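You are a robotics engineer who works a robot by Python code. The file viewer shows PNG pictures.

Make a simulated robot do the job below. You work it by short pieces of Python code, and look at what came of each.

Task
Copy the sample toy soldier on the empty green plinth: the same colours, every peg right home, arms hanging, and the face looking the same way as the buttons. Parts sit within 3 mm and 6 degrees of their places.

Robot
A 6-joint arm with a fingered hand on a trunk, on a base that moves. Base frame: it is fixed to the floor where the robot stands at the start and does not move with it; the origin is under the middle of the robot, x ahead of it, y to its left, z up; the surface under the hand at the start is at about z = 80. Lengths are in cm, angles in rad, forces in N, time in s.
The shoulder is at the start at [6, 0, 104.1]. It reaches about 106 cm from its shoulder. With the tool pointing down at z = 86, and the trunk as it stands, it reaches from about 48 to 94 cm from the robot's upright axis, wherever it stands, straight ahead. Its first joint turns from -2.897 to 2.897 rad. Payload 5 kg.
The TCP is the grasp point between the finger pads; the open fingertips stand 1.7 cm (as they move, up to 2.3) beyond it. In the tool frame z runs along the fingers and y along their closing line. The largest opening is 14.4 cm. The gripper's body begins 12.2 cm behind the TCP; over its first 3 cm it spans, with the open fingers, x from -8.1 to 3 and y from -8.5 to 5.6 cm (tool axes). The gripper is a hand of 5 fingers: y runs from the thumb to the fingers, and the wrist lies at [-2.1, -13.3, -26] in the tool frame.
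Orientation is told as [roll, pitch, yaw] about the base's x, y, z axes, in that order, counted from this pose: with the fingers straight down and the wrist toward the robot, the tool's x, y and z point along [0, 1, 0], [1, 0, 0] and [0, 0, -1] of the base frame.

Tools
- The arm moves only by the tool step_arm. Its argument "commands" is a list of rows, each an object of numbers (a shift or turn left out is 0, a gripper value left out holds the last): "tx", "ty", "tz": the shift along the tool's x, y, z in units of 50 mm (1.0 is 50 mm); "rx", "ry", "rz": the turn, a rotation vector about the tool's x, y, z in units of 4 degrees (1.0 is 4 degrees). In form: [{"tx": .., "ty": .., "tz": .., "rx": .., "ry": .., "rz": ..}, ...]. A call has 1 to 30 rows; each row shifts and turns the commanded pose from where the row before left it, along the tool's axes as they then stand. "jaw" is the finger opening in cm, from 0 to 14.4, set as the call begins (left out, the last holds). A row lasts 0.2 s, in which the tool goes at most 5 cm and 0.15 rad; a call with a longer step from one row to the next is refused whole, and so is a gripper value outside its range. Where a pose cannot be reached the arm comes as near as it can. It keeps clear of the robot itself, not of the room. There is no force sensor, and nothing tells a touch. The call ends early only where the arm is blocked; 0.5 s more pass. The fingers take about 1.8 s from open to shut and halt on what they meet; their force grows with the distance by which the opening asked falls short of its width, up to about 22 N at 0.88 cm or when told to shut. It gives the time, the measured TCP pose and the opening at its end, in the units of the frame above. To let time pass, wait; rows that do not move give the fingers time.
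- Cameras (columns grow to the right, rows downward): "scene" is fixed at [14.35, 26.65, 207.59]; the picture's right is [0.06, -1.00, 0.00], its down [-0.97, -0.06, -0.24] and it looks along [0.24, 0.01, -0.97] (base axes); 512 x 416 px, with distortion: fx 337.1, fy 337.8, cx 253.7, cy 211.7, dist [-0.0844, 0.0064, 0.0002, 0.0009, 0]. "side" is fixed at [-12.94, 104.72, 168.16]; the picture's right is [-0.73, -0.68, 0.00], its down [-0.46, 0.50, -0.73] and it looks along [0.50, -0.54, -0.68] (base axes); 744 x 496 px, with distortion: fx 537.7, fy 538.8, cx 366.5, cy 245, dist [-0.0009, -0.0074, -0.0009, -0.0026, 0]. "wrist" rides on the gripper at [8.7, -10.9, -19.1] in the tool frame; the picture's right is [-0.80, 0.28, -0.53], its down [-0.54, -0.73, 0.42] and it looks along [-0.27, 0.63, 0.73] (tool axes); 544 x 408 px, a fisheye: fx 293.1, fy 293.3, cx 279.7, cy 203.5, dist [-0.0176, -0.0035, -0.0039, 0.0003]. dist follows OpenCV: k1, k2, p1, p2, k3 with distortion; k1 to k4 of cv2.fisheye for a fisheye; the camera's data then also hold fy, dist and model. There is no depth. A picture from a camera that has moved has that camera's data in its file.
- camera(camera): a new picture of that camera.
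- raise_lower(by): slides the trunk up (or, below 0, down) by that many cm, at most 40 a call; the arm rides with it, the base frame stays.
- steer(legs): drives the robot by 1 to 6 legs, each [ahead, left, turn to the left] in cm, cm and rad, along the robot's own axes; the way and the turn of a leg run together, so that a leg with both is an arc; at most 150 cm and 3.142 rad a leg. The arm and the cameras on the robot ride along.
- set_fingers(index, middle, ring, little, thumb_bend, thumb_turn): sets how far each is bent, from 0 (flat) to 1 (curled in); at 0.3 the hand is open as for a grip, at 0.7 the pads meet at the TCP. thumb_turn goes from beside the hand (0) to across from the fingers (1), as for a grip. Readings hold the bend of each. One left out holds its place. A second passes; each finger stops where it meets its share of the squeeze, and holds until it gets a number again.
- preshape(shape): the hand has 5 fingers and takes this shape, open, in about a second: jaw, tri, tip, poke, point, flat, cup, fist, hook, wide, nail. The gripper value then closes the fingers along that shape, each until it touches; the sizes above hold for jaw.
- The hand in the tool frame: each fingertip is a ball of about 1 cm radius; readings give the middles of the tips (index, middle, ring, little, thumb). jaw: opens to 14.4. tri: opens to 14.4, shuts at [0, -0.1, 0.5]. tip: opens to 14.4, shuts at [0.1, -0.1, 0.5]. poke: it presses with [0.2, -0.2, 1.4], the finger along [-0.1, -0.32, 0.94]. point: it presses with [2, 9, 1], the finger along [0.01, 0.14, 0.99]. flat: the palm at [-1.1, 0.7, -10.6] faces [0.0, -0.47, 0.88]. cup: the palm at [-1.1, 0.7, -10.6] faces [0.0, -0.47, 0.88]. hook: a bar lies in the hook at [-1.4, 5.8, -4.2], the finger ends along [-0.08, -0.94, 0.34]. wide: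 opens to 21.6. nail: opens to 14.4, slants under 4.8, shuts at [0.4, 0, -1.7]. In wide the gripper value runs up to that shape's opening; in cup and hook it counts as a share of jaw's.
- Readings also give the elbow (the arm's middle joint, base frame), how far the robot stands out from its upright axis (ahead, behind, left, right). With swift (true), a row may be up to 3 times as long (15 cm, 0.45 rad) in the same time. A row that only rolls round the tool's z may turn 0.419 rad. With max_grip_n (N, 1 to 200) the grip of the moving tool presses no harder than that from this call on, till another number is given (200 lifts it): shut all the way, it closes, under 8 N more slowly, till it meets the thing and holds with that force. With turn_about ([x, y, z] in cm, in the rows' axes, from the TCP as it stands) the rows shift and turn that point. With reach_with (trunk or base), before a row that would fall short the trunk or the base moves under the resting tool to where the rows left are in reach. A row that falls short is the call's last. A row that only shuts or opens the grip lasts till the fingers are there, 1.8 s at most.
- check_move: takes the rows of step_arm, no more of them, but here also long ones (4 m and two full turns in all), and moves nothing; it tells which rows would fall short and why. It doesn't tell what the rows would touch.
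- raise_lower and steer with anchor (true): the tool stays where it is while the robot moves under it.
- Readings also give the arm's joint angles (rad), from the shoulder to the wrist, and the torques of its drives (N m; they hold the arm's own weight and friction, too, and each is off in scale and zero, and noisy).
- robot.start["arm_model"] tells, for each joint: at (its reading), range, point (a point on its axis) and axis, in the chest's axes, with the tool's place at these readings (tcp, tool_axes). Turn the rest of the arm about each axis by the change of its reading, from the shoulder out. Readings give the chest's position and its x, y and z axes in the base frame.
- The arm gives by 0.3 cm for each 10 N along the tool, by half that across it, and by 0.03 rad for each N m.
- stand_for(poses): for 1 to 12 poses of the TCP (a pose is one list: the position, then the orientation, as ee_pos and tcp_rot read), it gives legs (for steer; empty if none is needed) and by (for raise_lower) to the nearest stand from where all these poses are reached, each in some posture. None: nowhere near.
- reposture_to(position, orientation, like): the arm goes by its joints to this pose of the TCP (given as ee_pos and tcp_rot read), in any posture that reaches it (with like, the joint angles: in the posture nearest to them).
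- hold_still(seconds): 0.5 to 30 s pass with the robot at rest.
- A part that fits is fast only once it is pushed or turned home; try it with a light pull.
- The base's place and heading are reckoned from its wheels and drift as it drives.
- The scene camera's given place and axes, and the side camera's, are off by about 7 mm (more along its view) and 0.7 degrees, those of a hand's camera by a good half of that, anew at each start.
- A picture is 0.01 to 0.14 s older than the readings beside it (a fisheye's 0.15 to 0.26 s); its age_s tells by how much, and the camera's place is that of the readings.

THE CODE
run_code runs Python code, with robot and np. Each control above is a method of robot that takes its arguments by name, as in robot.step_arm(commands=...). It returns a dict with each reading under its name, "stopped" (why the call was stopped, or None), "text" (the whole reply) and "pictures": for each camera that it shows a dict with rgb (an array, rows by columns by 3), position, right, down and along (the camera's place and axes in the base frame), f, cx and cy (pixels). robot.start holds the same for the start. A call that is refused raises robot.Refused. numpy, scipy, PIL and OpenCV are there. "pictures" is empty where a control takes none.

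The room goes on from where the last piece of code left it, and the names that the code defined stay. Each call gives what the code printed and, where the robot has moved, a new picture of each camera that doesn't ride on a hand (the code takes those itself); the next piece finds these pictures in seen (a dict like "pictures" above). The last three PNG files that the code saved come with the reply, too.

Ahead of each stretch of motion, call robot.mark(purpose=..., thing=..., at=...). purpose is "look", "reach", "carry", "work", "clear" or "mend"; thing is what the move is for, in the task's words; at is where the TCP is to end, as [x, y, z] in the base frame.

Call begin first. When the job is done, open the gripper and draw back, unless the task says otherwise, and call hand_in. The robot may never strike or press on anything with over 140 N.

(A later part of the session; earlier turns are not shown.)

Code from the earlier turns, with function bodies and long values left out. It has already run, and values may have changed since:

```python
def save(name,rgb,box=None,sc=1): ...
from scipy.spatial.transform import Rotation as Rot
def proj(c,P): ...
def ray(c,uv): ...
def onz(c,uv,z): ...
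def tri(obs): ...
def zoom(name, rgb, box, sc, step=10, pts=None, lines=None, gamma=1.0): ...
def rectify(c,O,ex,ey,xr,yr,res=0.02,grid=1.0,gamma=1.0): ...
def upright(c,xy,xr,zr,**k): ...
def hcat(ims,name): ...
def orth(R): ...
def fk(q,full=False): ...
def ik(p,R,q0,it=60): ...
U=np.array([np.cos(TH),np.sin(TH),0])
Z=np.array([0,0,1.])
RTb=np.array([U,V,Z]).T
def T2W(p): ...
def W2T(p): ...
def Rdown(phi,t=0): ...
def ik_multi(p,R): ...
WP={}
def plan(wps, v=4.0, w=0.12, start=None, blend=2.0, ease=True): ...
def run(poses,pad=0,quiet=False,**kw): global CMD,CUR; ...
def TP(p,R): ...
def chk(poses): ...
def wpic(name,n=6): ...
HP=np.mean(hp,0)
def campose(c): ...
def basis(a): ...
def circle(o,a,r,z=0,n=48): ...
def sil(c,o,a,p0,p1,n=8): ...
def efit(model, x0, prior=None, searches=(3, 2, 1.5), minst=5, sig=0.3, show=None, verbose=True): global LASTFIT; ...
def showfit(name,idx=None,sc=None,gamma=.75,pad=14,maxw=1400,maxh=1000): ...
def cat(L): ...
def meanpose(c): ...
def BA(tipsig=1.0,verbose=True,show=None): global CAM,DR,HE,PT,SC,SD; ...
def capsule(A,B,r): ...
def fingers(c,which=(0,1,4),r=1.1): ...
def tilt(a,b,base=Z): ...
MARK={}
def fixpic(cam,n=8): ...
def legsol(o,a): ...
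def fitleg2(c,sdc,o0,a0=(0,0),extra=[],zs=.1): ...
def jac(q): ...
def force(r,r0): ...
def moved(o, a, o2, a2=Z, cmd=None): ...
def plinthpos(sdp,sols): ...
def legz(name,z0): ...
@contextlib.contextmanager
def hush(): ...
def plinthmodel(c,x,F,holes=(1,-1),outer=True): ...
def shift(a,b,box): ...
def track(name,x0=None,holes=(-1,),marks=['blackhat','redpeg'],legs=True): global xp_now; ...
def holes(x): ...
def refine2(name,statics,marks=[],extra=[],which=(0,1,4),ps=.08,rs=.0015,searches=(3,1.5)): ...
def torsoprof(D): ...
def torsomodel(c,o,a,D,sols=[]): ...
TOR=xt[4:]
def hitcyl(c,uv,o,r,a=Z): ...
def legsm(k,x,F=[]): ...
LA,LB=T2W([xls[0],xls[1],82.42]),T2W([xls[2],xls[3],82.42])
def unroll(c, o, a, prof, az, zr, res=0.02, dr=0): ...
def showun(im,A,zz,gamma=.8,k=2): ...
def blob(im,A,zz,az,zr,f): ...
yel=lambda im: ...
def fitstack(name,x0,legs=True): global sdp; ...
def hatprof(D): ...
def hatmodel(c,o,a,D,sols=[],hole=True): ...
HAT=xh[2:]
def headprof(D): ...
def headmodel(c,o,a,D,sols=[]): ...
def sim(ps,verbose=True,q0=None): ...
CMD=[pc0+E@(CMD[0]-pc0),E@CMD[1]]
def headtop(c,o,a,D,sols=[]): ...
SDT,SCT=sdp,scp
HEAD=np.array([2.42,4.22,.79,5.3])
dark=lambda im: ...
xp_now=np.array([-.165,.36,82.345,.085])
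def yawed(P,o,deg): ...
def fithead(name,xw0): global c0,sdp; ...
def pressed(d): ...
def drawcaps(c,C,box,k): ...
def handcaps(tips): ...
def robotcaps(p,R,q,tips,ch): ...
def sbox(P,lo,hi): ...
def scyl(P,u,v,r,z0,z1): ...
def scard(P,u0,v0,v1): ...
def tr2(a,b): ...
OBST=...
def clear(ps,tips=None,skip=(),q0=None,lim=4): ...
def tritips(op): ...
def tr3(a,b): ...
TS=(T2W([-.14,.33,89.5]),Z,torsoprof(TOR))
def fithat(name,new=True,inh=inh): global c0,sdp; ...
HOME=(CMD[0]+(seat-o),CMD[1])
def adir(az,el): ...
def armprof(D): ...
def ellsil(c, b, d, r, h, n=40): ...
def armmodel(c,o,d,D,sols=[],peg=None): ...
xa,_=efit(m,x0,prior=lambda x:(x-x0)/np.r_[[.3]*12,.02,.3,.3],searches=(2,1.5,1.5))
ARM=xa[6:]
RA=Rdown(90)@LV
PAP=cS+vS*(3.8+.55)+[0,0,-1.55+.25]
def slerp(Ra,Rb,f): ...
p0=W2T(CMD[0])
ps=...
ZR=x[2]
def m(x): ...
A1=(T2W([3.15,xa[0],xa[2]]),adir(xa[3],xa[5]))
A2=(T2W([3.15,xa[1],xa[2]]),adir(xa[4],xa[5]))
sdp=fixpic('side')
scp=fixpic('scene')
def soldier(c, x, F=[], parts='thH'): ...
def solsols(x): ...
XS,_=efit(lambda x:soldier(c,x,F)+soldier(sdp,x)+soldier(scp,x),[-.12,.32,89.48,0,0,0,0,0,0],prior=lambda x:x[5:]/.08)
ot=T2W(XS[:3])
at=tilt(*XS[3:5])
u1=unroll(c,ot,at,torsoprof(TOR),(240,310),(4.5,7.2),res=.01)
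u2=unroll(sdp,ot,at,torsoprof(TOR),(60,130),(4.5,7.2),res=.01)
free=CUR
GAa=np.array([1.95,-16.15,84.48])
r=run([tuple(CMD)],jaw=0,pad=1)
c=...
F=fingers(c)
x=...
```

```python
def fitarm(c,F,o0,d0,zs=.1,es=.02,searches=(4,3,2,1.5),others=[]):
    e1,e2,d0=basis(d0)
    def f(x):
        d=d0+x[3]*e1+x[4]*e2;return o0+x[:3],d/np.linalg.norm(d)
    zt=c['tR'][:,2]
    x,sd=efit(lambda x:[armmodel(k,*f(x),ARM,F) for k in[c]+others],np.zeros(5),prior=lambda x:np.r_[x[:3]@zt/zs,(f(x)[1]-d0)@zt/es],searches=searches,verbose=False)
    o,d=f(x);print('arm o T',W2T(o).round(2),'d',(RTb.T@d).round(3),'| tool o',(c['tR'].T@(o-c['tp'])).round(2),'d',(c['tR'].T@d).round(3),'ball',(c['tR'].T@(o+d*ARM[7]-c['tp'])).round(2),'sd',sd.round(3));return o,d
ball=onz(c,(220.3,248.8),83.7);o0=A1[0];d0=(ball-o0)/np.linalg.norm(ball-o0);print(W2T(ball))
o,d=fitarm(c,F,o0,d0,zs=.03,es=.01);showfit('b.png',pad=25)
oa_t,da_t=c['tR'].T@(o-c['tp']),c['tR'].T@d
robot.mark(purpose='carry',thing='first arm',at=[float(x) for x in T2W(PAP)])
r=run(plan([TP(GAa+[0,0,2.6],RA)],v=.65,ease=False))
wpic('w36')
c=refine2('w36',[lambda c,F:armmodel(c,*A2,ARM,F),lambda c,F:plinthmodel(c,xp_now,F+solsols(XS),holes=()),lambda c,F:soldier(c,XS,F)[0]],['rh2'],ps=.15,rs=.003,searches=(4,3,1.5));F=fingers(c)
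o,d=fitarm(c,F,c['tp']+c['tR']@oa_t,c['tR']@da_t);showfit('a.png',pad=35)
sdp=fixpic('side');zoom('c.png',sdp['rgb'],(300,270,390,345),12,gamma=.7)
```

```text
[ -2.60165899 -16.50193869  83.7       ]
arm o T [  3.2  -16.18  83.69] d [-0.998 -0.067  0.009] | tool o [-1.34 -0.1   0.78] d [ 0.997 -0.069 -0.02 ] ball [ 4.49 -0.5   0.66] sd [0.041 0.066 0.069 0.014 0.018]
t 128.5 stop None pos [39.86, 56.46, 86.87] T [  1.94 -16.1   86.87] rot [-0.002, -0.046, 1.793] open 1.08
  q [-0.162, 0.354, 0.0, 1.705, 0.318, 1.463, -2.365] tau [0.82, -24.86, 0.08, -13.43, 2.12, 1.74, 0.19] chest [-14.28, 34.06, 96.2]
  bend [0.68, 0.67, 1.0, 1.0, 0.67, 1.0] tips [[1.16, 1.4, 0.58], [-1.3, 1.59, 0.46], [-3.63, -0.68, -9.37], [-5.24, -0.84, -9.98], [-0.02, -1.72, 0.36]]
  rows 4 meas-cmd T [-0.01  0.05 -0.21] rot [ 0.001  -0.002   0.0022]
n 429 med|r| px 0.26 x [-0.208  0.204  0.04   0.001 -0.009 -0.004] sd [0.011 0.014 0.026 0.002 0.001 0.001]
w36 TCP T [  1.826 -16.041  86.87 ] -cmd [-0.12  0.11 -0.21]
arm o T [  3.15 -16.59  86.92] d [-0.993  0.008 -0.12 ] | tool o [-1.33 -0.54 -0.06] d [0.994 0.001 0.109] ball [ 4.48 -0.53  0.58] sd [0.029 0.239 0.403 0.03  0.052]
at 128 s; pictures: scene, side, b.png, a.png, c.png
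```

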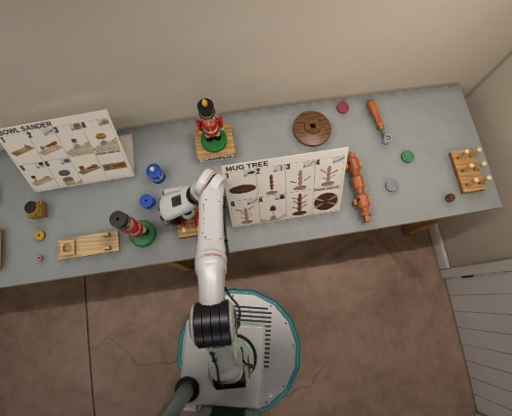

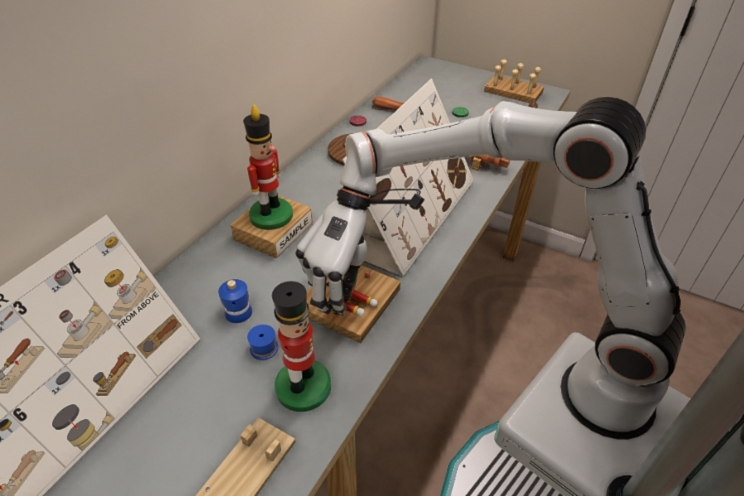

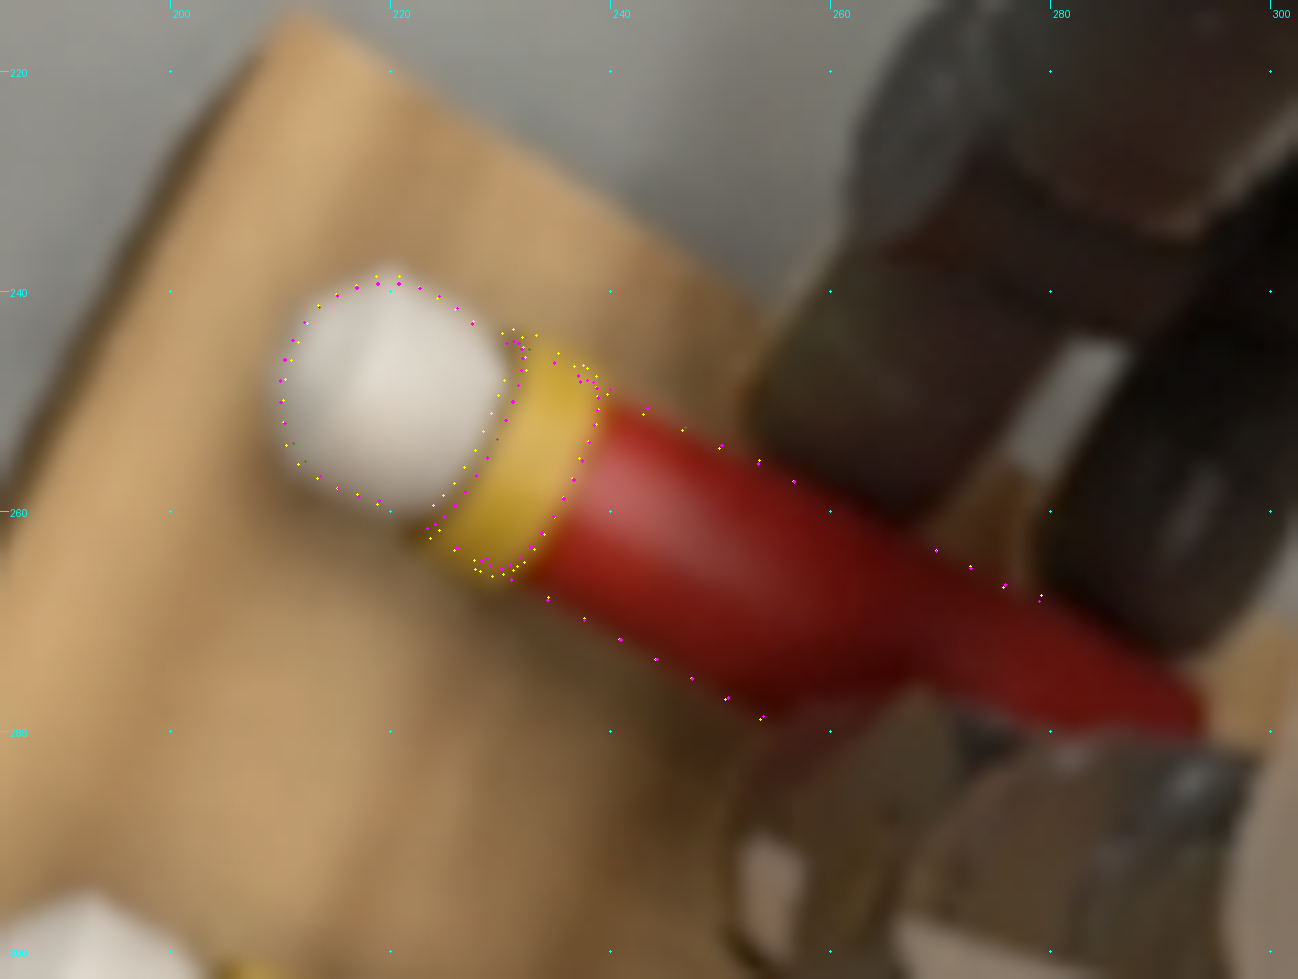

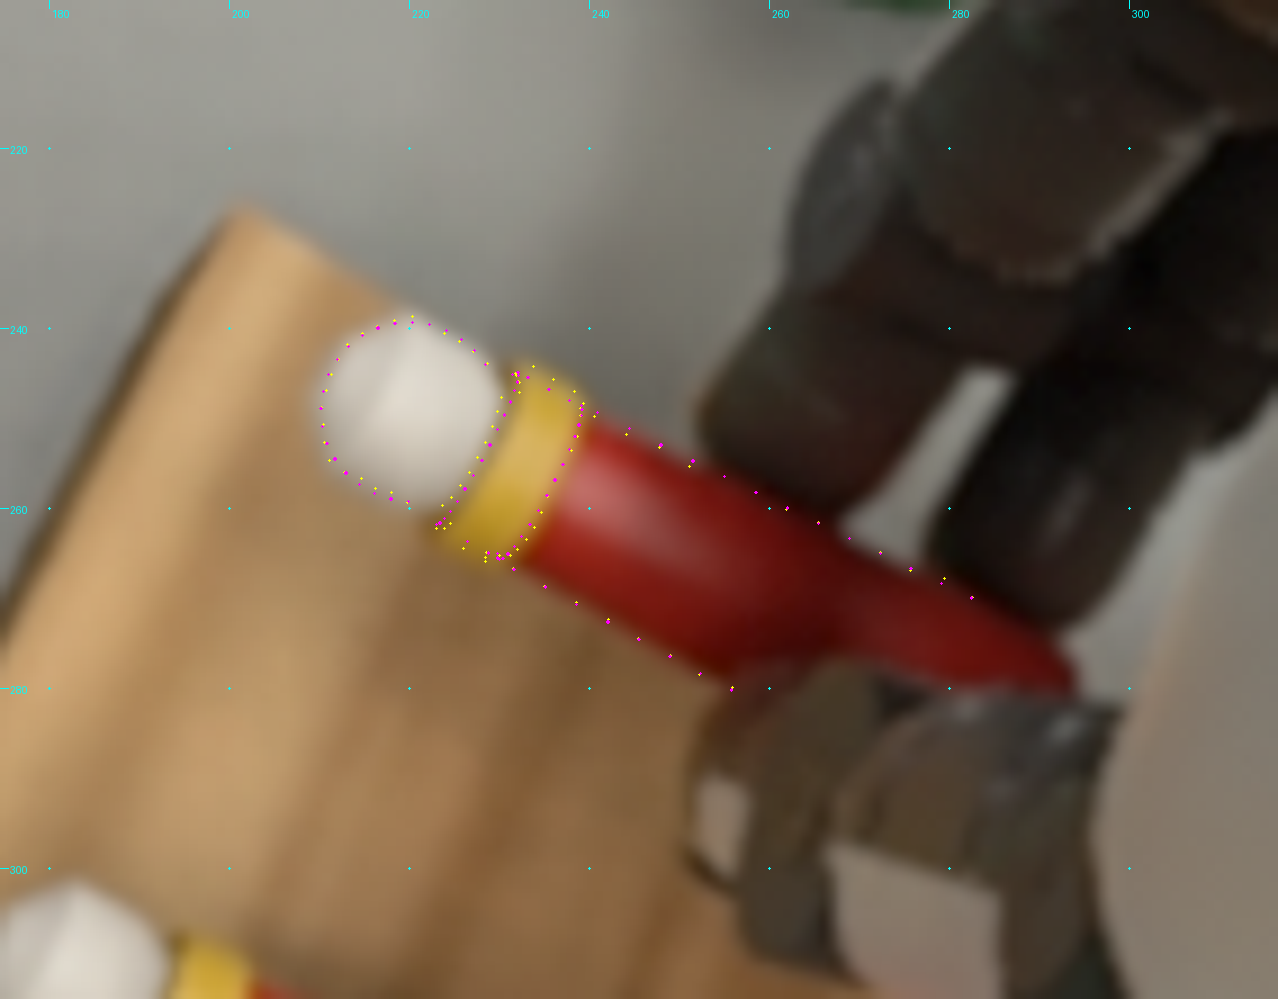

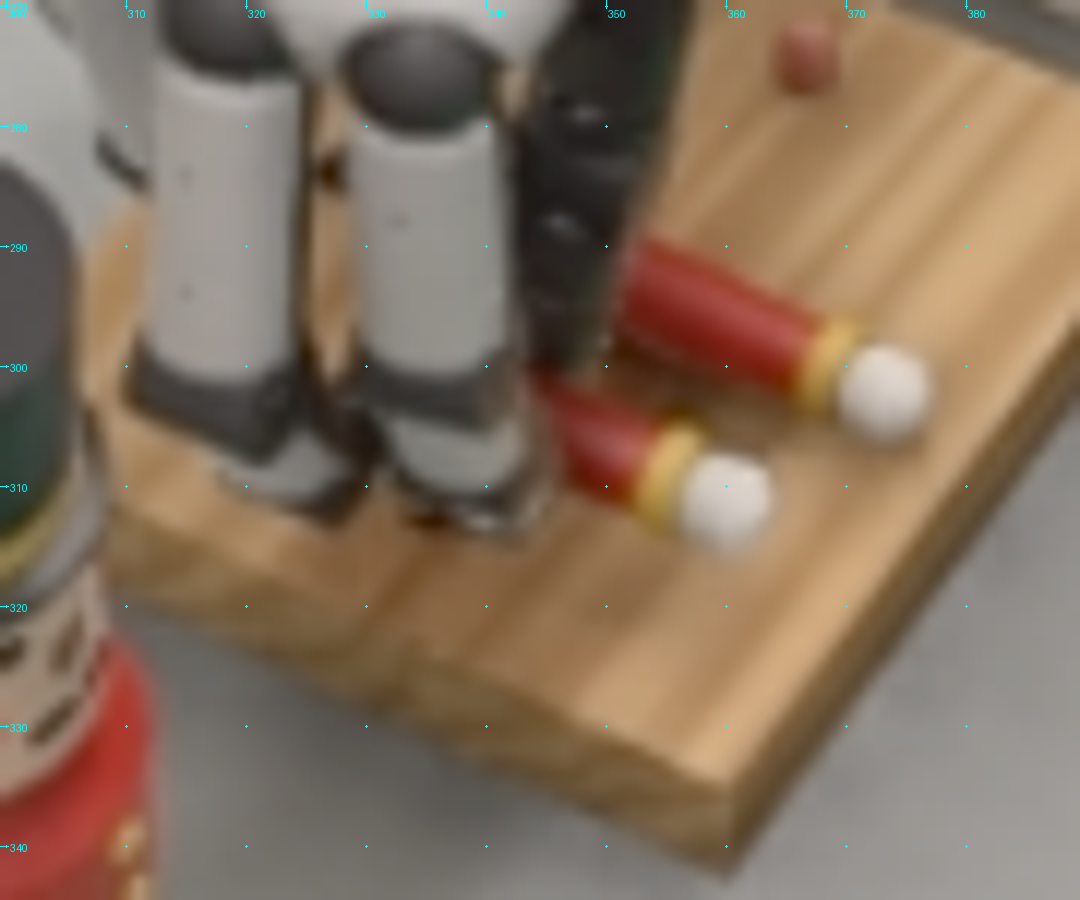

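```python
na_t=CAM['w35']['tR'].T@(-Z);na_t-=da_t*(na_t@da_t);na_t/=np.linalg.norm(na_t);print(oa_t,da_t,na_t)
yawS=np.radians(5.6);Rs=Rot.from_rotvec([0,0,yawS]).as_matrix();uS,vS=Rs[:,0],Rs[:,1]
def place(o_t,d_t,n_t,o,d,n):
    # T-frame tool pose that puts the held part's point/axes at o,d,n
    R=orth(np.array([d,n,np.cross(d,n)]).T@np.array([d_t,n_t,np.cross(d_t,n_t)]));return o-R@o_t,R
cS=np.array([XS[0],XS[1],XS[2]+6.13])
PAP,RAP=place(oa_t,da_t,na_t,cS+vS*3.8,-Z,-vS);PAP=PAP+[0,0,.25];print(PAP,RAP.round(3))
psA=plan([TP(GAa+[-2,0,9],RA),TP([-12,-8,96],slerp(RA,RAP,.25)),TP([-13,4,97],slerp(RA,RAP,.65)),TP(PAP+vS*7-uS*2+[0,0,1],RAP),TP(PAP+vS*3.2,RAP)],v=3.5,w=.115,blend=2)
Q=clear(psA,lim=6,skip=('arm1',));print(len(psA));chk(psA)
def heldclear(ps,pts):
    P=np.vstack([[W2T(p+R@t) for t in pts] for p,R in ps]);print('  held part:',{n:round(float(f(P).min()),1) for n,f in OBST.items() if f(P).min()<5})
heldclear(psA,[oa_t-da_t,oa_t+da_t*6.5,oa_t+na_t*2.2])
```

```text
[-1.3448381  -0.09687662  0.77526274] [ 0.99742265 -0.06880582 -0.02034243] [ 0.01768252 -0.03904884  0.99908084]
[-0.41781336  4.86335138 94.53245739] [[ 0.071  0.988  0.135]
 [-0.011  0.136 -0.991]
 [-0.997  0.069  0.02 ]]
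end q [-1.29  0.95  1.19 -2.33  2.34 -0.26] max step [0.16 0.15 0.16 0.3  0.18 0.37] min|q6| 0.81 err 0.0000 
  clear: {'table': (2.4, 'row22', 'camera'), 'card2': (5.9, 'row0', 'J6'), 'soldier': (2.6, 'row5', 'palm'), 'rack': (4.1, 'row0', 'thumb1'), 'arm2': (3.8, 'row0', 'thumb1')}
23
every row is in reach
fingertips at the last pose, as now bent (base frame): [[33.6, 79.4, 93.0], [33.6, 79.5, 95.5], [27.8, 87.9, 97.5], [27.4, 88.5, 99.0], [30.5, 78.5, 94.0]]
  held part: {'soldier': 1.9, 'rack': 2.9, 'arm1': 0.9, 'arm2': 4.9}
at 128 s; pictures: scene, side
```

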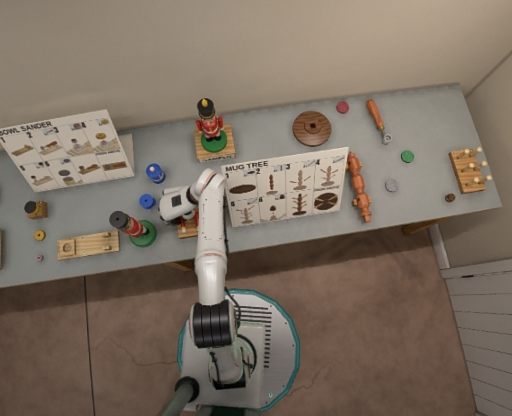

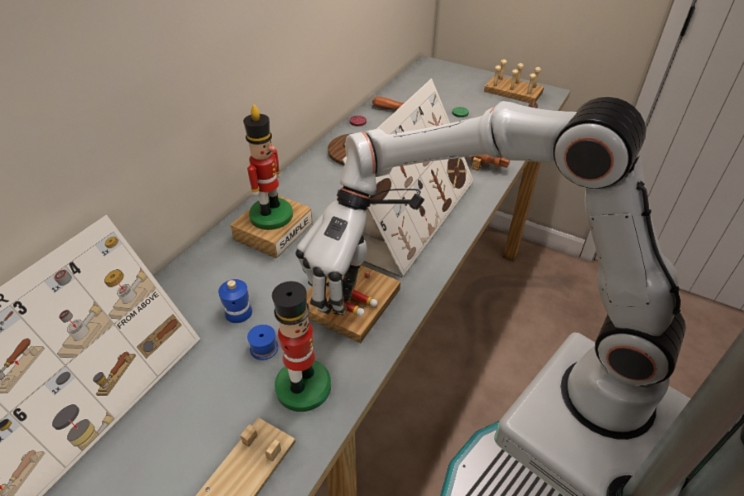

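```python
import inspect
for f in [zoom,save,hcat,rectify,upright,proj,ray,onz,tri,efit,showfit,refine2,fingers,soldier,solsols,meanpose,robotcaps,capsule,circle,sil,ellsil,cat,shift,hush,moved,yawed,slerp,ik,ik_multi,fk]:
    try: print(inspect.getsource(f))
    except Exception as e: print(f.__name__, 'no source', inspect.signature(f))
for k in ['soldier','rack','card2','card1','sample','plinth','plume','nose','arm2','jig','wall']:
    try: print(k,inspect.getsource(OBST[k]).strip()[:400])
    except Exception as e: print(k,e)
for i,(p,R) in enumerate(psA):
    Rt=RTb.T@R;print(i,W2T(p).round(2),'x',Rt[:,0].round(2),'z',Rt[:,2].round(2))
sd_=fixpic('side');sc_=fixpic('scene')
from PIL import Image
Image.fromarray(np.clip(sd_['rgb'],0,255).astype(np.uint8)).resize((1488,992),Image.LANCZOS).save('side.png')
Image.fromarray(np.clip(sc_['rgb'],0,255).astype(np.uint8)).resize((1024,832),Image.LANCZOS).save('scene.png')
```

```text
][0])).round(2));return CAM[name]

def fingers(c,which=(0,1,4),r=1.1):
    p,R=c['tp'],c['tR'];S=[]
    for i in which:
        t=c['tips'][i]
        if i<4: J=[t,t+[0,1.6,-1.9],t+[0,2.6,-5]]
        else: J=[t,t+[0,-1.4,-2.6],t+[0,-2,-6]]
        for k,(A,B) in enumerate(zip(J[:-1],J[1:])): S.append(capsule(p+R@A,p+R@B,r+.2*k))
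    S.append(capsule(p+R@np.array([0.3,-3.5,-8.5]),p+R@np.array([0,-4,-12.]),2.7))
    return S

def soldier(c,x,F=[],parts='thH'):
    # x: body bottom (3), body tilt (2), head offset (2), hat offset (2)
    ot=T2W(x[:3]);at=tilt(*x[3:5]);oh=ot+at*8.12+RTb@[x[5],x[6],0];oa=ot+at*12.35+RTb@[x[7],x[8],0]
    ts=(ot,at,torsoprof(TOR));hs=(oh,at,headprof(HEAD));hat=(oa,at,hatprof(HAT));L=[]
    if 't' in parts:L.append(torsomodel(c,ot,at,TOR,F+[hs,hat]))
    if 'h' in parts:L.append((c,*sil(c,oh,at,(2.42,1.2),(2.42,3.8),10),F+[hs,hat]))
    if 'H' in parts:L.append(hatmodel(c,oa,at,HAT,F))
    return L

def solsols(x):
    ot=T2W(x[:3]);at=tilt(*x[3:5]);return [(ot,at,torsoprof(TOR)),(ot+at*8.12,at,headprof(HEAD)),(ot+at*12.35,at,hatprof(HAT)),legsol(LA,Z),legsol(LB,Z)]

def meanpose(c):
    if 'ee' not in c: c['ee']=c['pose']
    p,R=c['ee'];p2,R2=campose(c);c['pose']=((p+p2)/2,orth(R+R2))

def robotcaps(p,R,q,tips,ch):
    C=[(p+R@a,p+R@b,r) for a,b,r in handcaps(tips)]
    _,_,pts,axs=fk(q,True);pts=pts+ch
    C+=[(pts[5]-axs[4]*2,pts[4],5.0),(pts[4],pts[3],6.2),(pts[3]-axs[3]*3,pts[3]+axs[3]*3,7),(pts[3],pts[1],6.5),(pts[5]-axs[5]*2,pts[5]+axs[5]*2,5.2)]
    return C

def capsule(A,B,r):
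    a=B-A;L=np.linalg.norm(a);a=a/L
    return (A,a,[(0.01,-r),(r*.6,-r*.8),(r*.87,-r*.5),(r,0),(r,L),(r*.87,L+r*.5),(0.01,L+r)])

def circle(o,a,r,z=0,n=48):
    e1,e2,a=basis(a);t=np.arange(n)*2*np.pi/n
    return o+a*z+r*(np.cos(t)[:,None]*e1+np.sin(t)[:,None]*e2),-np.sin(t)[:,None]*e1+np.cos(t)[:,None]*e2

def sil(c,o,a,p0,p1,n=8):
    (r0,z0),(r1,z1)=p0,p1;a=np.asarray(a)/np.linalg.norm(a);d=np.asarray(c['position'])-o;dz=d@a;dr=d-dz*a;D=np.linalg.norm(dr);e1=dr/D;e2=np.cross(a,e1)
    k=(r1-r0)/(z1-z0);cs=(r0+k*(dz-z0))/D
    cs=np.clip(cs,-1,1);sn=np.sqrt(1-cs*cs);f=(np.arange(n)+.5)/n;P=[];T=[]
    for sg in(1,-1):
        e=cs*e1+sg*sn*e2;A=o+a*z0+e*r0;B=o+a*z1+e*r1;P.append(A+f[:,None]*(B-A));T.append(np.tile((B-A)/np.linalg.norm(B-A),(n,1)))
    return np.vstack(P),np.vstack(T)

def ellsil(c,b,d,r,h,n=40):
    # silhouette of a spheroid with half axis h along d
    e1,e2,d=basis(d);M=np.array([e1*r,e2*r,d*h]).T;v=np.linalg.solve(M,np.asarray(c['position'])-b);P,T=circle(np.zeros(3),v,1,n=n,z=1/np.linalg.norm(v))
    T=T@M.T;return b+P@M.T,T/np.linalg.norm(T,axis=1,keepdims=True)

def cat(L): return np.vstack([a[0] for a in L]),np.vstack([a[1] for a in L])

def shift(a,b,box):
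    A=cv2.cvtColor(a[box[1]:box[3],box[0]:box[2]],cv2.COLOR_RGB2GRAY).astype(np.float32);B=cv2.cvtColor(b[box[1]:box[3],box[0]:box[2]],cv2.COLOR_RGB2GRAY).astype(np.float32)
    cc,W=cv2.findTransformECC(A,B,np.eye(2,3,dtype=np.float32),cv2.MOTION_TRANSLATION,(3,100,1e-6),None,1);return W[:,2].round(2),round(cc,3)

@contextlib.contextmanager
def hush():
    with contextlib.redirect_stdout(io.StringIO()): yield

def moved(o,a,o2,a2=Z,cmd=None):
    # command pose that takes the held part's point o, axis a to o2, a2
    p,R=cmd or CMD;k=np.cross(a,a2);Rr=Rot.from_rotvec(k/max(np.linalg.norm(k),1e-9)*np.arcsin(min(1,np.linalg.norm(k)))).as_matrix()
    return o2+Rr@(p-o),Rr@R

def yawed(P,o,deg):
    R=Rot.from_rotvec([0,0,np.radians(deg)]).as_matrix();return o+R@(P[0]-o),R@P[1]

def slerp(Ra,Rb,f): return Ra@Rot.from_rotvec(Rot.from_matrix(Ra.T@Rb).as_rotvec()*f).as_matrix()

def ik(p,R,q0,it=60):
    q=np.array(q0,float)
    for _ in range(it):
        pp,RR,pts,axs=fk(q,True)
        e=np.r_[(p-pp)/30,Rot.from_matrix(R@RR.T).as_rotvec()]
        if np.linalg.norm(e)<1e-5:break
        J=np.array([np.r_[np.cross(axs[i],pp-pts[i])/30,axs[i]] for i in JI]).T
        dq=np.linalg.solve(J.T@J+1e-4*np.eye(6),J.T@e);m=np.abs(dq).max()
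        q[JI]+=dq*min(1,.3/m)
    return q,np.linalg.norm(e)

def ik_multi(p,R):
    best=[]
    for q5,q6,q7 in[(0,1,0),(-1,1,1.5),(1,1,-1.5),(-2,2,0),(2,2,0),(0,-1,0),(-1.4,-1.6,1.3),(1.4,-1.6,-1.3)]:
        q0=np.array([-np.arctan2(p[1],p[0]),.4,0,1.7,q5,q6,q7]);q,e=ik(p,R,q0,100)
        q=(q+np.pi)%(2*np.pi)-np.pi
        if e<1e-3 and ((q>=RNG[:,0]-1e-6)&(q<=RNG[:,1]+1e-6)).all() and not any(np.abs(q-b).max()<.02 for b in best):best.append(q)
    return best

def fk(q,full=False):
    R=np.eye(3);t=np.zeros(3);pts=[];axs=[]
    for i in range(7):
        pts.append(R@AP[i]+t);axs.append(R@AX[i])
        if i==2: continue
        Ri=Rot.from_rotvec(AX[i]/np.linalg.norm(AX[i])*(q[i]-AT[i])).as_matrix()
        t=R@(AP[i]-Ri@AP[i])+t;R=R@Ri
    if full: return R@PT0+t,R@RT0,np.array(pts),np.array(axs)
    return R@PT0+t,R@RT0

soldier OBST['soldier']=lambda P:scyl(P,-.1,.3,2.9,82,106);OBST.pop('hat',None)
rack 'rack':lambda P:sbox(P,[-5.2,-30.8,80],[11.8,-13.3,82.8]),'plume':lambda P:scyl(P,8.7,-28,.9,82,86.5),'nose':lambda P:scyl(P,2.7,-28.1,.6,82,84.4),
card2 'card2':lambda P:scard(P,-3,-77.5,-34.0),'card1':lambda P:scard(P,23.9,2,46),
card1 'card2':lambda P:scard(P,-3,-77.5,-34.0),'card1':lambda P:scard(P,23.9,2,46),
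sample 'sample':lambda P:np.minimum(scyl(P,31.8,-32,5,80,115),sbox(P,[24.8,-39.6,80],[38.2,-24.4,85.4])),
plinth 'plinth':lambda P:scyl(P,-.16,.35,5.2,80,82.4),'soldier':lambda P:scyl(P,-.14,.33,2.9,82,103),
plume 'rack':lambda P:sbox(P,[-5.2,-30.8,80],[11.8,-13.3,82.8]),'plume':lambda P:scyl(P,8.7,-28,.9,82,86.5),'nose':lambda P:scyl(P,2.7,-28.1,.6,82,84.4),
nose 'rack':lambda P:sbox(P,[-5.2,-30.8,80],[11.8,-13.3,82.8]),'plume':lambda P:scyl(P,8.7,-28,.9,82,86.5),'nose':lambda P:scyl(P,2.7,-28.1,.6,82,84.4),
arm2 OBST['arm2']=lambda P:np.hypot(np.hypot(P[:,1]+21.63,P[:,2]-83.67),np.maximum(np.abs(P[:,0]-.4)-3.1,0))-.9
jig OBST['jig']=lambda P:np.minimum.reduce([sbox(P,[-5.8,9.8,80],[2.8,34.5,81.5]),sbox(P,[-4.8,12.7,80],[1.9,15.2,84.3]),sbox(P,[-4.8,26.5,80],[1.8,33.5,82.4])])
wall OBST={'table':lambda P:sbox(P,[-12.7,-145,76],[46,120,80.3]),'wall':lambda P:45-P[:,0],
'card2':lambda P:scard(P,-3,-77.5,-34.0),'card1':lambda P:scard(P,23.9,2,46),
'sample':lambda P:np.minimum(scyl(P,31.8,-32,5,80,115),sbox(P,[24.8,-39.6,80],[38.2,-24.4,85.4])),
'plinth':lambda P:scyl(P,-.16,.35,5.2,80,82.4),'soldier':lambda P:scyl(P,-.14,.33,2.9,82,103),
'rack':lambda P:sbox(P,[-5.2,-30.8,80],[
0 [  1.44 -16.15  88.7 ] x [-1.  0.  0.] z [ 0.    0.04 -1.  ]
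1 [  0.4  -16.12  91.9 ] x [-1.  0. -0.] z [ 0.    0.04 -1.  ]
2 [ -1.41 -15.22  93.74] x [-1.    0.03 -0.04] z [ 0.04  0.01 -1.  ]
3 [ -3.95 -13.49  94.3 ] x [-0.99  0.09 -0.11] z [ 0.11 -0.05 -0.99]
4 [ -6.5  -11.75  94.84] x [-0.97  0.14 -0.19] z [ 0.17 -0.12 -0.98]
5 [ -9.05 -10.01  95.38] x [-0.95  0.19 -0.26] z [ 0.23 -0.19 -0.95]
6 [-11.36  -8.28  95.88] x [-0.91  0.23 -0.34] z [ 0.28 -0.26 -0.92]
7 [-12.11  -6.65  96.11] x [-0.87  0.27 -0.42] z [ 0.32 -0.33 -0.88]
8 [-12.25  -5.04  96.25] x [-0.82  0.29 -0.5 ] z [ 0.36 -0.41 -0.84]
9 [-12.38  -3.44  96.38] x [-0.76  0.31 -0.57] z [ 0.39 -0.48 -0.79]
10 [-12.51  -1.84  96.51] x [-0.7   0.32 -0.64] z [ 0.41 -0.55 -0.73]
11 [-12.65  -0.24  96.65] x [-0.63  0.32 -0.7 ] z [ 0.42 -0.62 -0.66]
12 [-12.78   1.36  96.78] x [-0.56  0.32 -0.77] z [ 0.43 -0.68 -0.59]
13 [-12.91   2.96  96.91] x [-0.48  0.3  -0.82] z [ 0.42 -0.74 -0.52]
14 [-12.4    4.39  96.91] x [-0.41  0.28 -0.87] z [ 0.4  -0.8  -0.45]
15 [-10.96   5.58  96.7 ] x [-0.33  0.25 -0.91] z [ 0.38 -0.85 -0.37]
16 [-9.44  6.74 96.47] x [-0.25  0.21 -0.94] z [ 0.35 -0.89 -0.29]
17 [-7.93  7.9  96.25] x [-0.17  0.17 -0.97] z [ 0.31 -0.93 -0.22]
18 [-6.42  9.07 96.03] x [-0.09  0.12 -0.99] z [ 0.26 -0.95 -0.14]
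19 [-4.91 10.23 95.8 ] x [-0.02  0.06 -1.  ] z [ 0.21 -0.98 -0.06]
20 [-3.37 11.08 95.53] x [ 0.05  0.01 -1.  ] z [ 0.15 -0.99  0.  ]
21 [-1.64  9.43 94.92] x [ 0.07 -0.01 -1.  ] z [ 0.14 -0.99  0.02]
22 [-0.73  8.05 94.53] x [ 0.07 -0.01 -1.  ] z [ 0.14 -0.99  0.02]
at 128 s; pictures: side.png, scene.png
```

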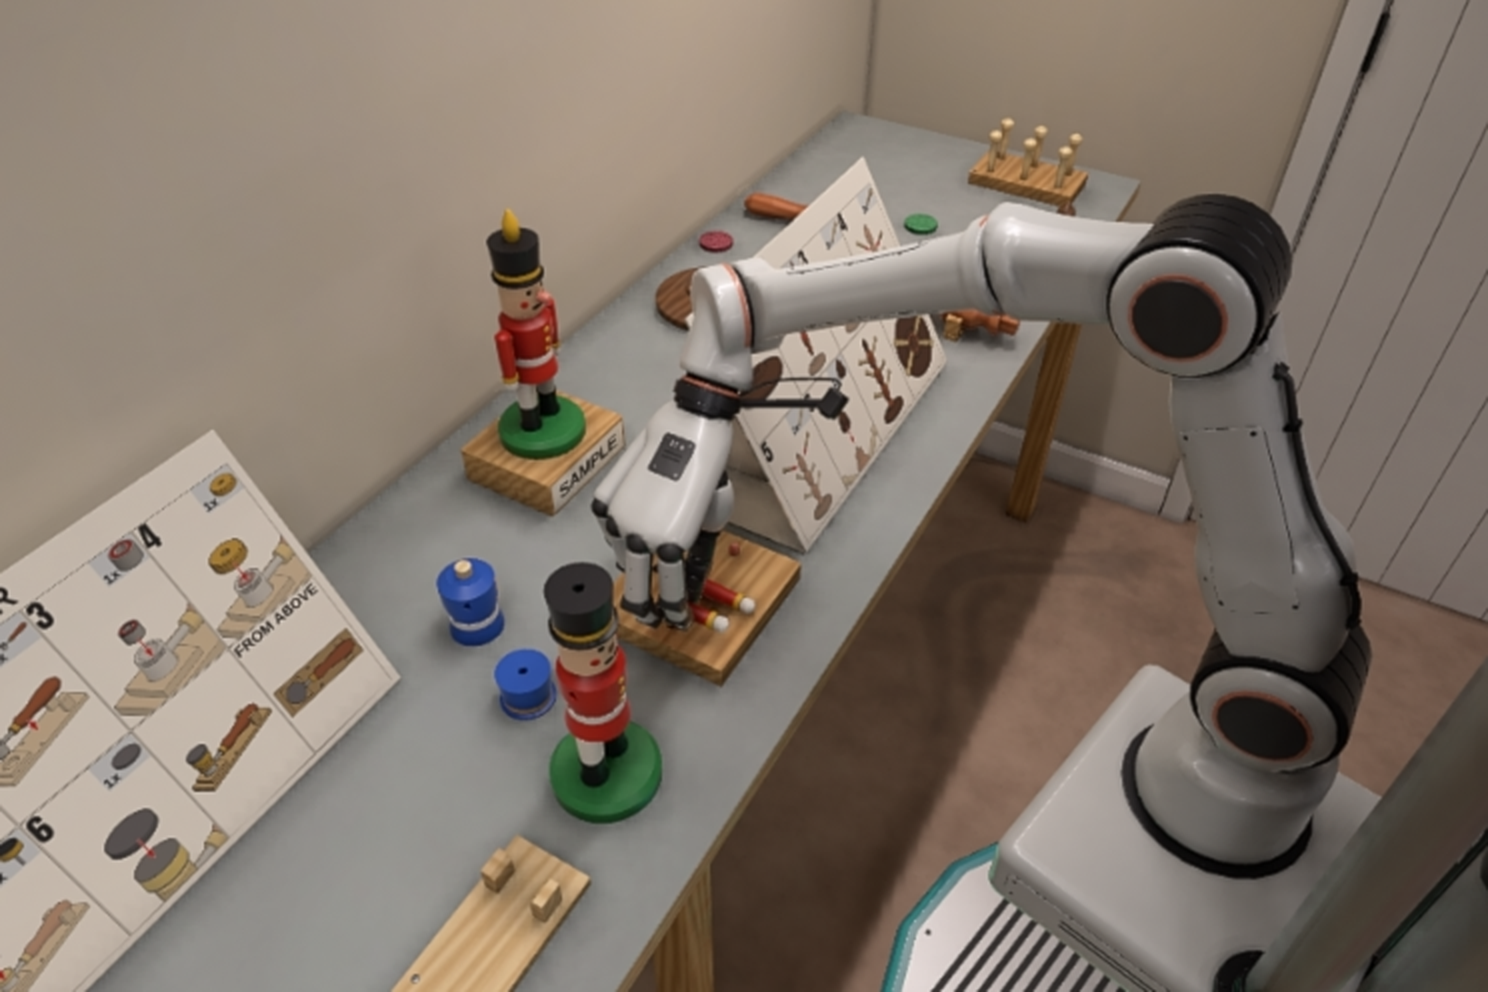

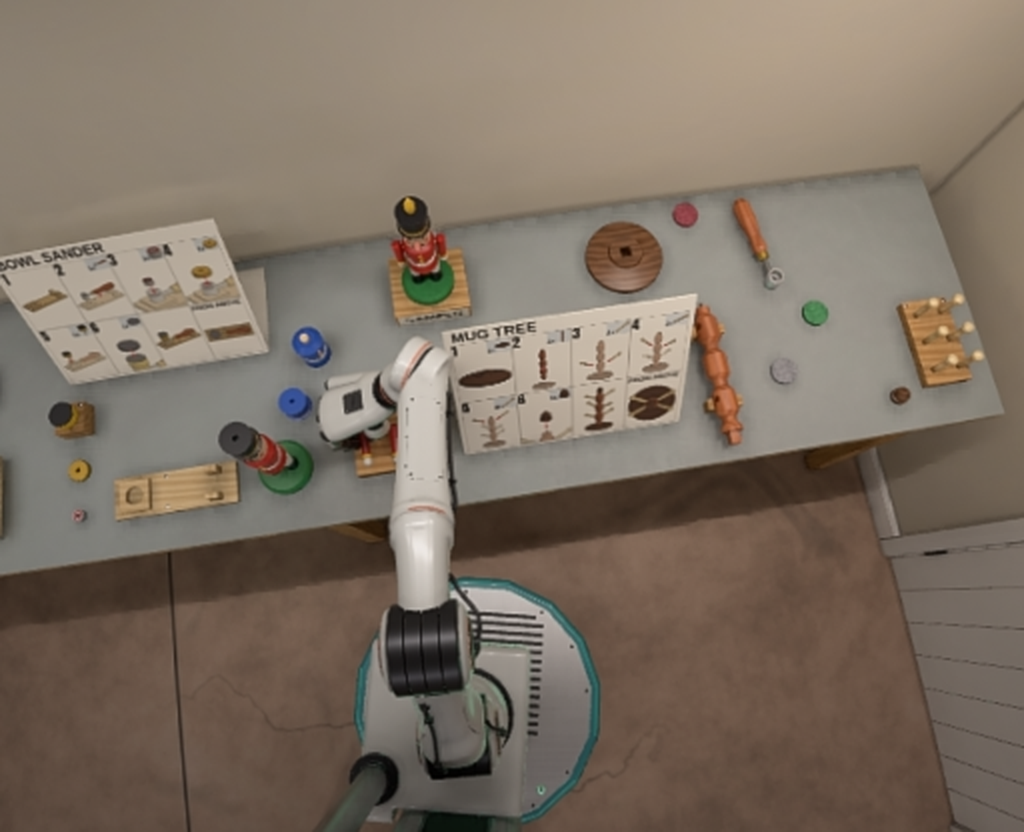

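```python
print(list(CAM.keys()), list(WP.keys()))
print(HE,HP)
_=clear(psA,skip=('arm1',),lim=6)
print(CUR['fingertips'],CUR['opening'])
```

```text
['sc', 'sd', 'w0', 'w1', 'w2', 'w3', 'w4', 'w5', 'w6', 'w7', 'w8', 'w9', 't0', 't1', 't2', 't3', 't4', 't5', 't6', 't7', 't8', 't9', 't10', 't11', 't12', 't13', 't14', 't15', 't16', 't17', 't18', 'w10', 'w11', 'w12', 'w13', 'w16', 'w17', 'w18', 'w19', 'w22', 'w23', 'w24', 'w25', 'w26', 'w27', 'w28', 'w29', 'w14', 'w30', 'w32', 'w33', 'w34', 'w35', 'w36'] ['w1', 'w2', 'w3', 'w0', 'w4', 'w5', 'w6', 'w7', 'w8', 'w9', 't0', 't1', 't2', 't3', 't4', 't5', 't6', 't7', 't8', 't9', 't10', 't11', 't12', 't13', 't14', 't15', 't16', 't17', 't18', 'w10', 'w11', 'w12', 'w13', 'w14', 'w15', 'w16', 'w17', 'w18', 'w19', 'w20', 'w21', 'w22', 'w23', 'w24', 'w25', 'w26', 'w27', 'w28', 'w29', 'w30', 'w31', 'w32', 'w33', 'w34', 'w35', 'w36']
[-0.09795472  0.39024372 -0.02392755 -0.00011196 -0.0042835  -0.00062952] [  8.77467577 -10.72313422 -19.12531174]
end q [-1.29  0.95  1.19 -2.33  2.34 -0.26] max step [0.16 0.15 0.16 0.3  0.18 0.37] min|q6| 0.81 err 0.0000 
  clear: {'table': (2.4, 'row22', 'camera'), 'card2': (5.9, 'row0', 'J6'), 'soldier': (2.6, 'row5', 'palm'), 'rack': (4.1, 'row0', 'thumb1'), 'arm2': (3.8, 'row0', 'thumb1')}
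[[1.16, 1.4, 0.58], [-1.3, 1.59, 0.46], [-3.63, -0.68, -9.37], [-5.24, -0.84, -9.98], [-0.02, -1.72, 0.36]] 1.08
at 128 s; pictures: none, as the robot has not moved
```

```python
wts=np.interp(np.arange(23),[0,1,3,6,10,15,19,22],[0,.3,1.6,1.6,1.2,.6,0,0])
psA2=[(p-U*w_,R) for (p,R),w_ in zip(psA,wts)]
print(np.round([np.linalg.norm(b[0]-a[0]) for a,b in zip([CMD]+psA2[:-1],psA2)],1))
_=clear(psA2,skip=('arm1',),lim=6)
heldclear(psA2,[oa_t,oa_t+da_t*6.6,oa_t+na_t*1.9,oa_t-da_t*1.2])
chk(psA2)
print(W2T(psA2[-1][0]),PAP,vS,uS)
```

```text
[1.7 3.5 3.2 3.7 3.1 3.1 2.9 1.8 1.6 1.6 1.6 1.6 1.6 1.6 1.6 2.  2.  2.  2.  2.  1.8 2.5 1.7]
end q [-1.29  0.95  1.19 -2.33  2.34 -0.26] max step [0.16 0.17 0.16 0.3  0.18 0.37] min|q6| 0.82 err 0.0000 
  clear: {'table': (2.4, 'row22', 'camera'), 'card2': (5.9, 'row0', 'J6'), 'soldier': (3.5, 'row22', 'finger'), 'rack': (4.1, 'row0', 'thumb1'), 'arm2': (3.8, 'row0', 'thumb1')}
  held part: {'soldier': 2.2, 'rack': 3.2, 'arm1': 1.2}
every row is in reach
fingertips at the last pose, as now bent (base frame): [[33.6, 79.4, 93.0], [33.6, 79.5, 95.5], [27.8, 87.9, 97.5], [27.4, 88.5, 99.0], [30.5, 78.5, 94.0]]
[-0.73007864  8.04807906 94.53245739] [-0.41781336  4.86335138 94.53245739] [-0.0975829  0.9952274  0.       ] [0.9952274 0.0975829 0.       ]
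at 128 s; pictures: scene, side
```

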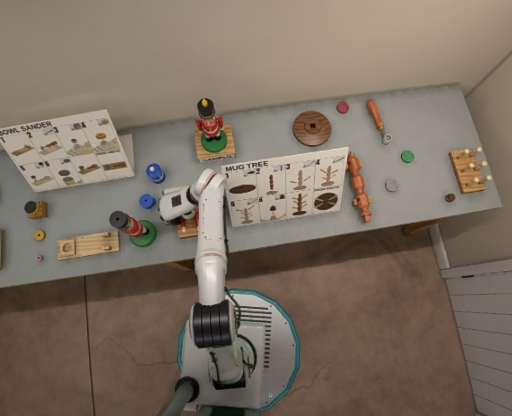

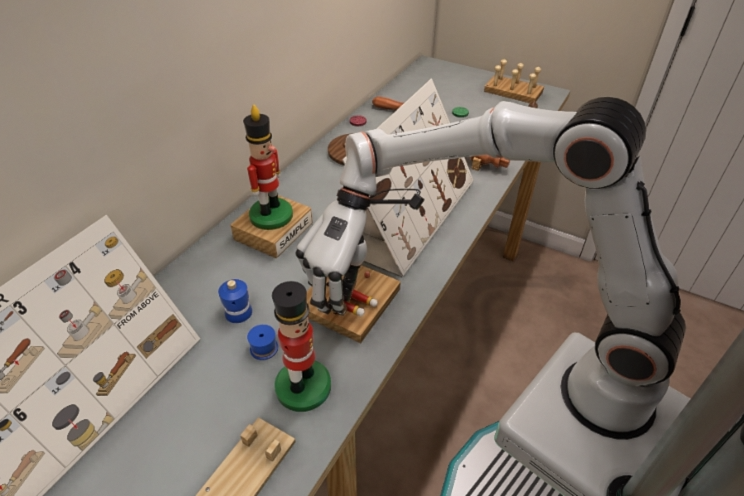

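```python
robot.mark(purpose='carry',thing='first arm',at=[float(x) for x in T2W(PAP).round(1)])
r=run(psA2)
c=wpic('w37');sd37=fixpic('side');sc37=fixpic('scene')
save('a.png',c['rgb'],sc=2)
uv=proj(sd37,T2W(cS))[0];print(uv)
zoom('b.png',sd37['rgb'],(int(uv[0])-70,int(uv[1])-70,int(uv[0])+110,int(uv[1])+60),7,step=20)
```

```text
t 133.4 stop None pos [31.9, 79.5, 94.2] T [-0.8   8.13 94.2 ] rot [-1.59, -0.068, 0.354] open 0.94
  q [-1.293, 0.946, 0.0, 1.194, -2.328, 2.344, -0.25] tau [0.17, -34.95, 0.08, -12.29, -2.77, -0.96, 0.42] chest [-14.29, 34.2, 96.24]
  bend [0.69, 0.67, 1.0, 1.0, 0.67, 1.0] tips [[1.34, 1.34, 0.45], [-1.16, 1.55, 0.45], [-3.46, -0.61, -9.4], [-5.18, -0.84, -10.08], [-0.1, -1.73, 0.41]]
  rows 23 meas-cmd T [-0.07  0.08 -0.33] rot [ 0.0011  0.001  -0.0027]
[295.46569798 334.95391365]
at 133 s; pictures: scene, side, a.png, b.png
```

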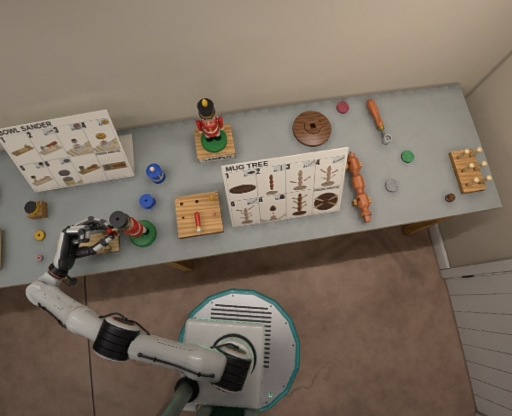

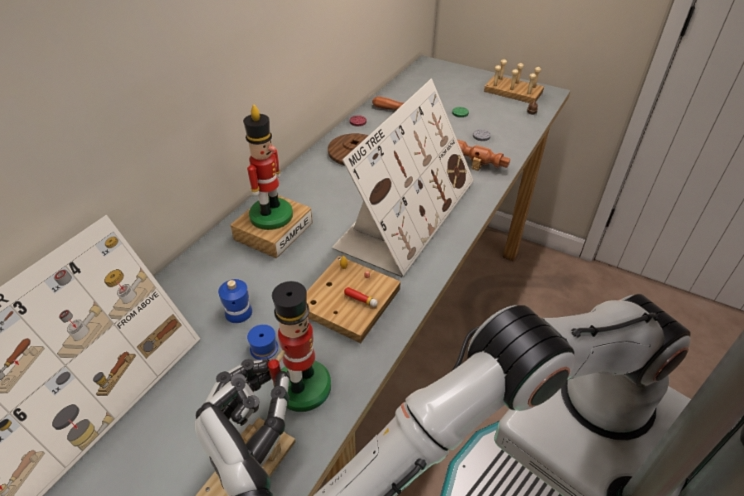

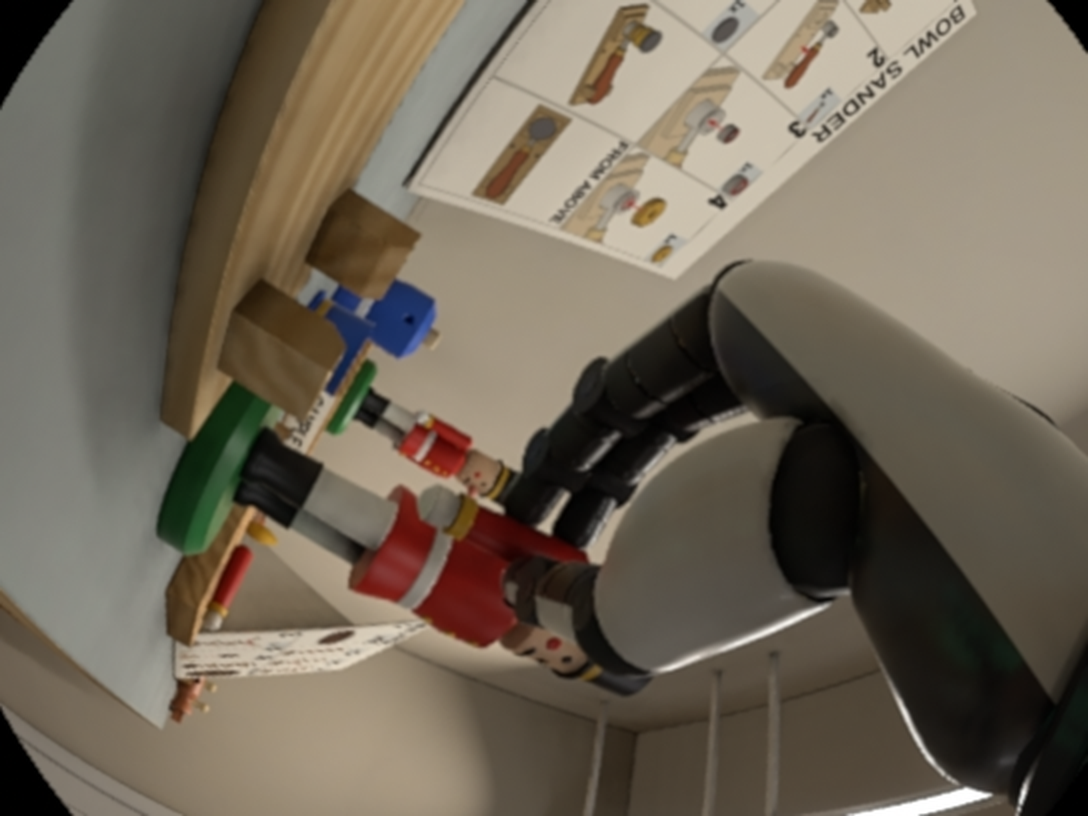

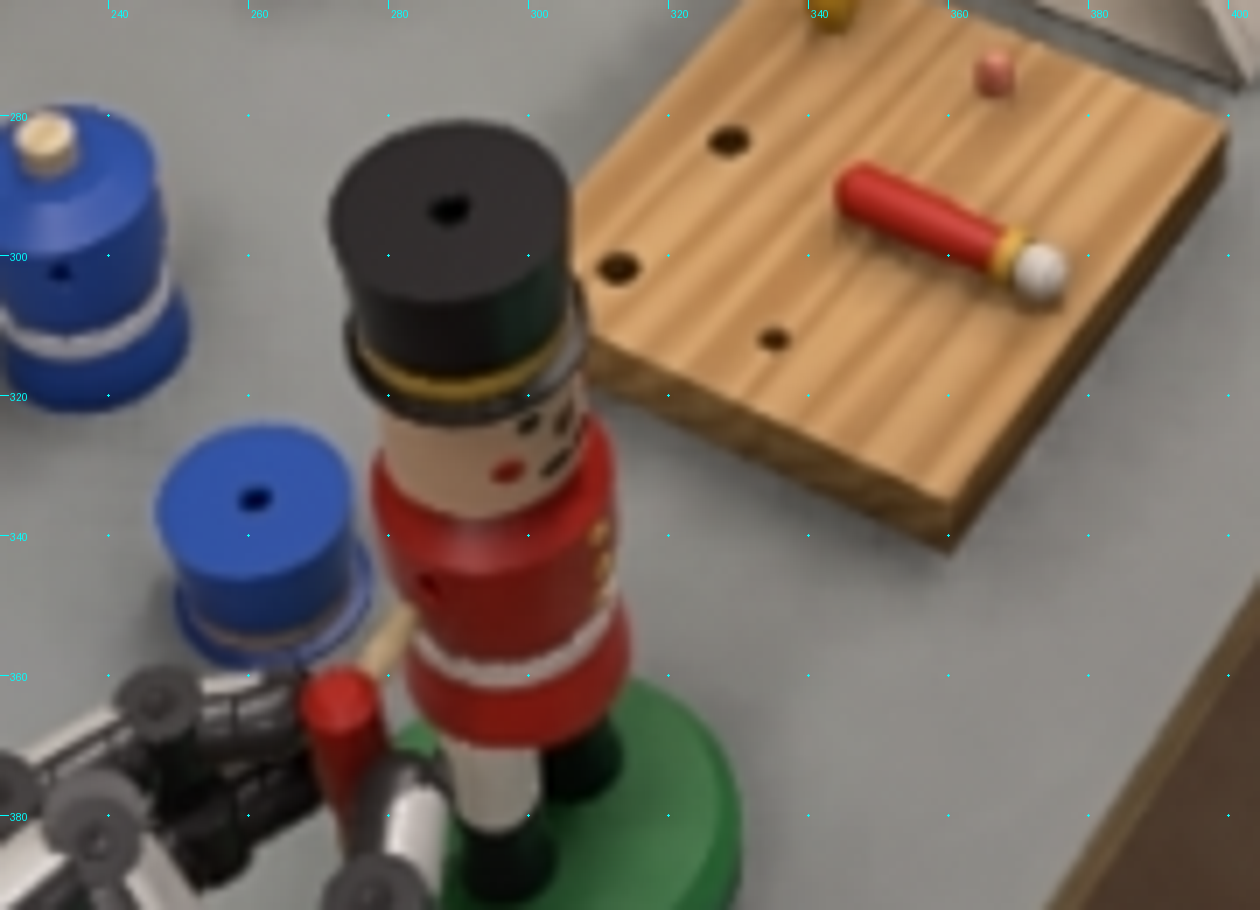

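```python
c=refine2('w37',[lambda c,F:plinthmodel(c,xp_now,F)] if False else [lambda c,F:torsomodel(c,T2W(XS[:3]),tilt(*XS[3:5]),TOR,F)],[],extra=[capsule(T2W([-.8,7.2,96.5]),T2W([-.8,7.2,89.5]),1.2)]) if False else None
print(TOR,LA,LB,XS)
print('rack hole',W2T(onz(sd37,(335.2,312.1),82.78)),W2T(onz(sd37,(328.6,283.6),82.78)),W2T(onz(sd37,(312.9,301.7),82.78)))
print([(k,W2T(MARK[k][0][0]).round(2),MARK[k][0][1]) for k in MARK])
i1=zoom(None,sd37['rgb'],(262,335,302,380),18,step=5,gamma=.8)
uv=proj(sc37,T2W(cS))[0];print(uv)
i2=zoom(None,sc37['rgb'],(int(uv[0])-35,int(uv[1])-20,int(uv[0])+10,int(uv[1])+25),16,step=5,gamma=.8)
hcat([i1,i2],'a.png')
zoom('b.png',WP['w37']['rgb'],(165,220,335,350),7,step=10,gamma=.7)
```

```text
[2.88682431 2.47096807 1.9445686  2.98847717 2.87457873 7.07228844 1.79078694 7.95720364 0.79812877 9.00573217 5.28681277] [33.68354317 73.67957203 82.42      ] [34.7310362  70.38750426 82.42      ] [-0.13343627  0.31484057 89.50293443 -0.0025738  -0.00173002  0.03028182  0.00387349  0.09640717 -0.00481725]
rack hole [  3.1488747  -16.06455622  82.78      ] [  8.74021335 -22.06659424  82.78      ] [  8.72317098 -16.07409899  82.78      ]
[('bluehat', array([11.7 , -2.88, 84.33]), np.float64(2.6963116429811107)), ('blackhat', array([16.65,  8.38, 84.33]), np.float64(2.6804868195166933)), ('plinth', array([ 0.23,  0.27, 82.36]), np.float64(4.6197163687967295)), ('holeL', array([ 0.22,  1.97, 82.36]), np.float64(0.6652717624858743)), ('holeR', array([ 0.23, -1.43, 82.36]), np.float64(0.6652717624858743)), ('bluepeg', array([22.17, -7.48, 89.3 ]), np.float64(0.8060935624644722)), ('redpeg', array([13.78, 22.75, 89.28]), 0.8), ('rh1', array([  8.7 , -16.09,  82.72]), np.float64(0.6187906522227893)), ('rh2', array([  8.73, -22.11,  82.72]), np.float64(0.5736918754497725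))]
[128.9864804  225.45560232]
at 133 s; pictures: a.png, b.png
```

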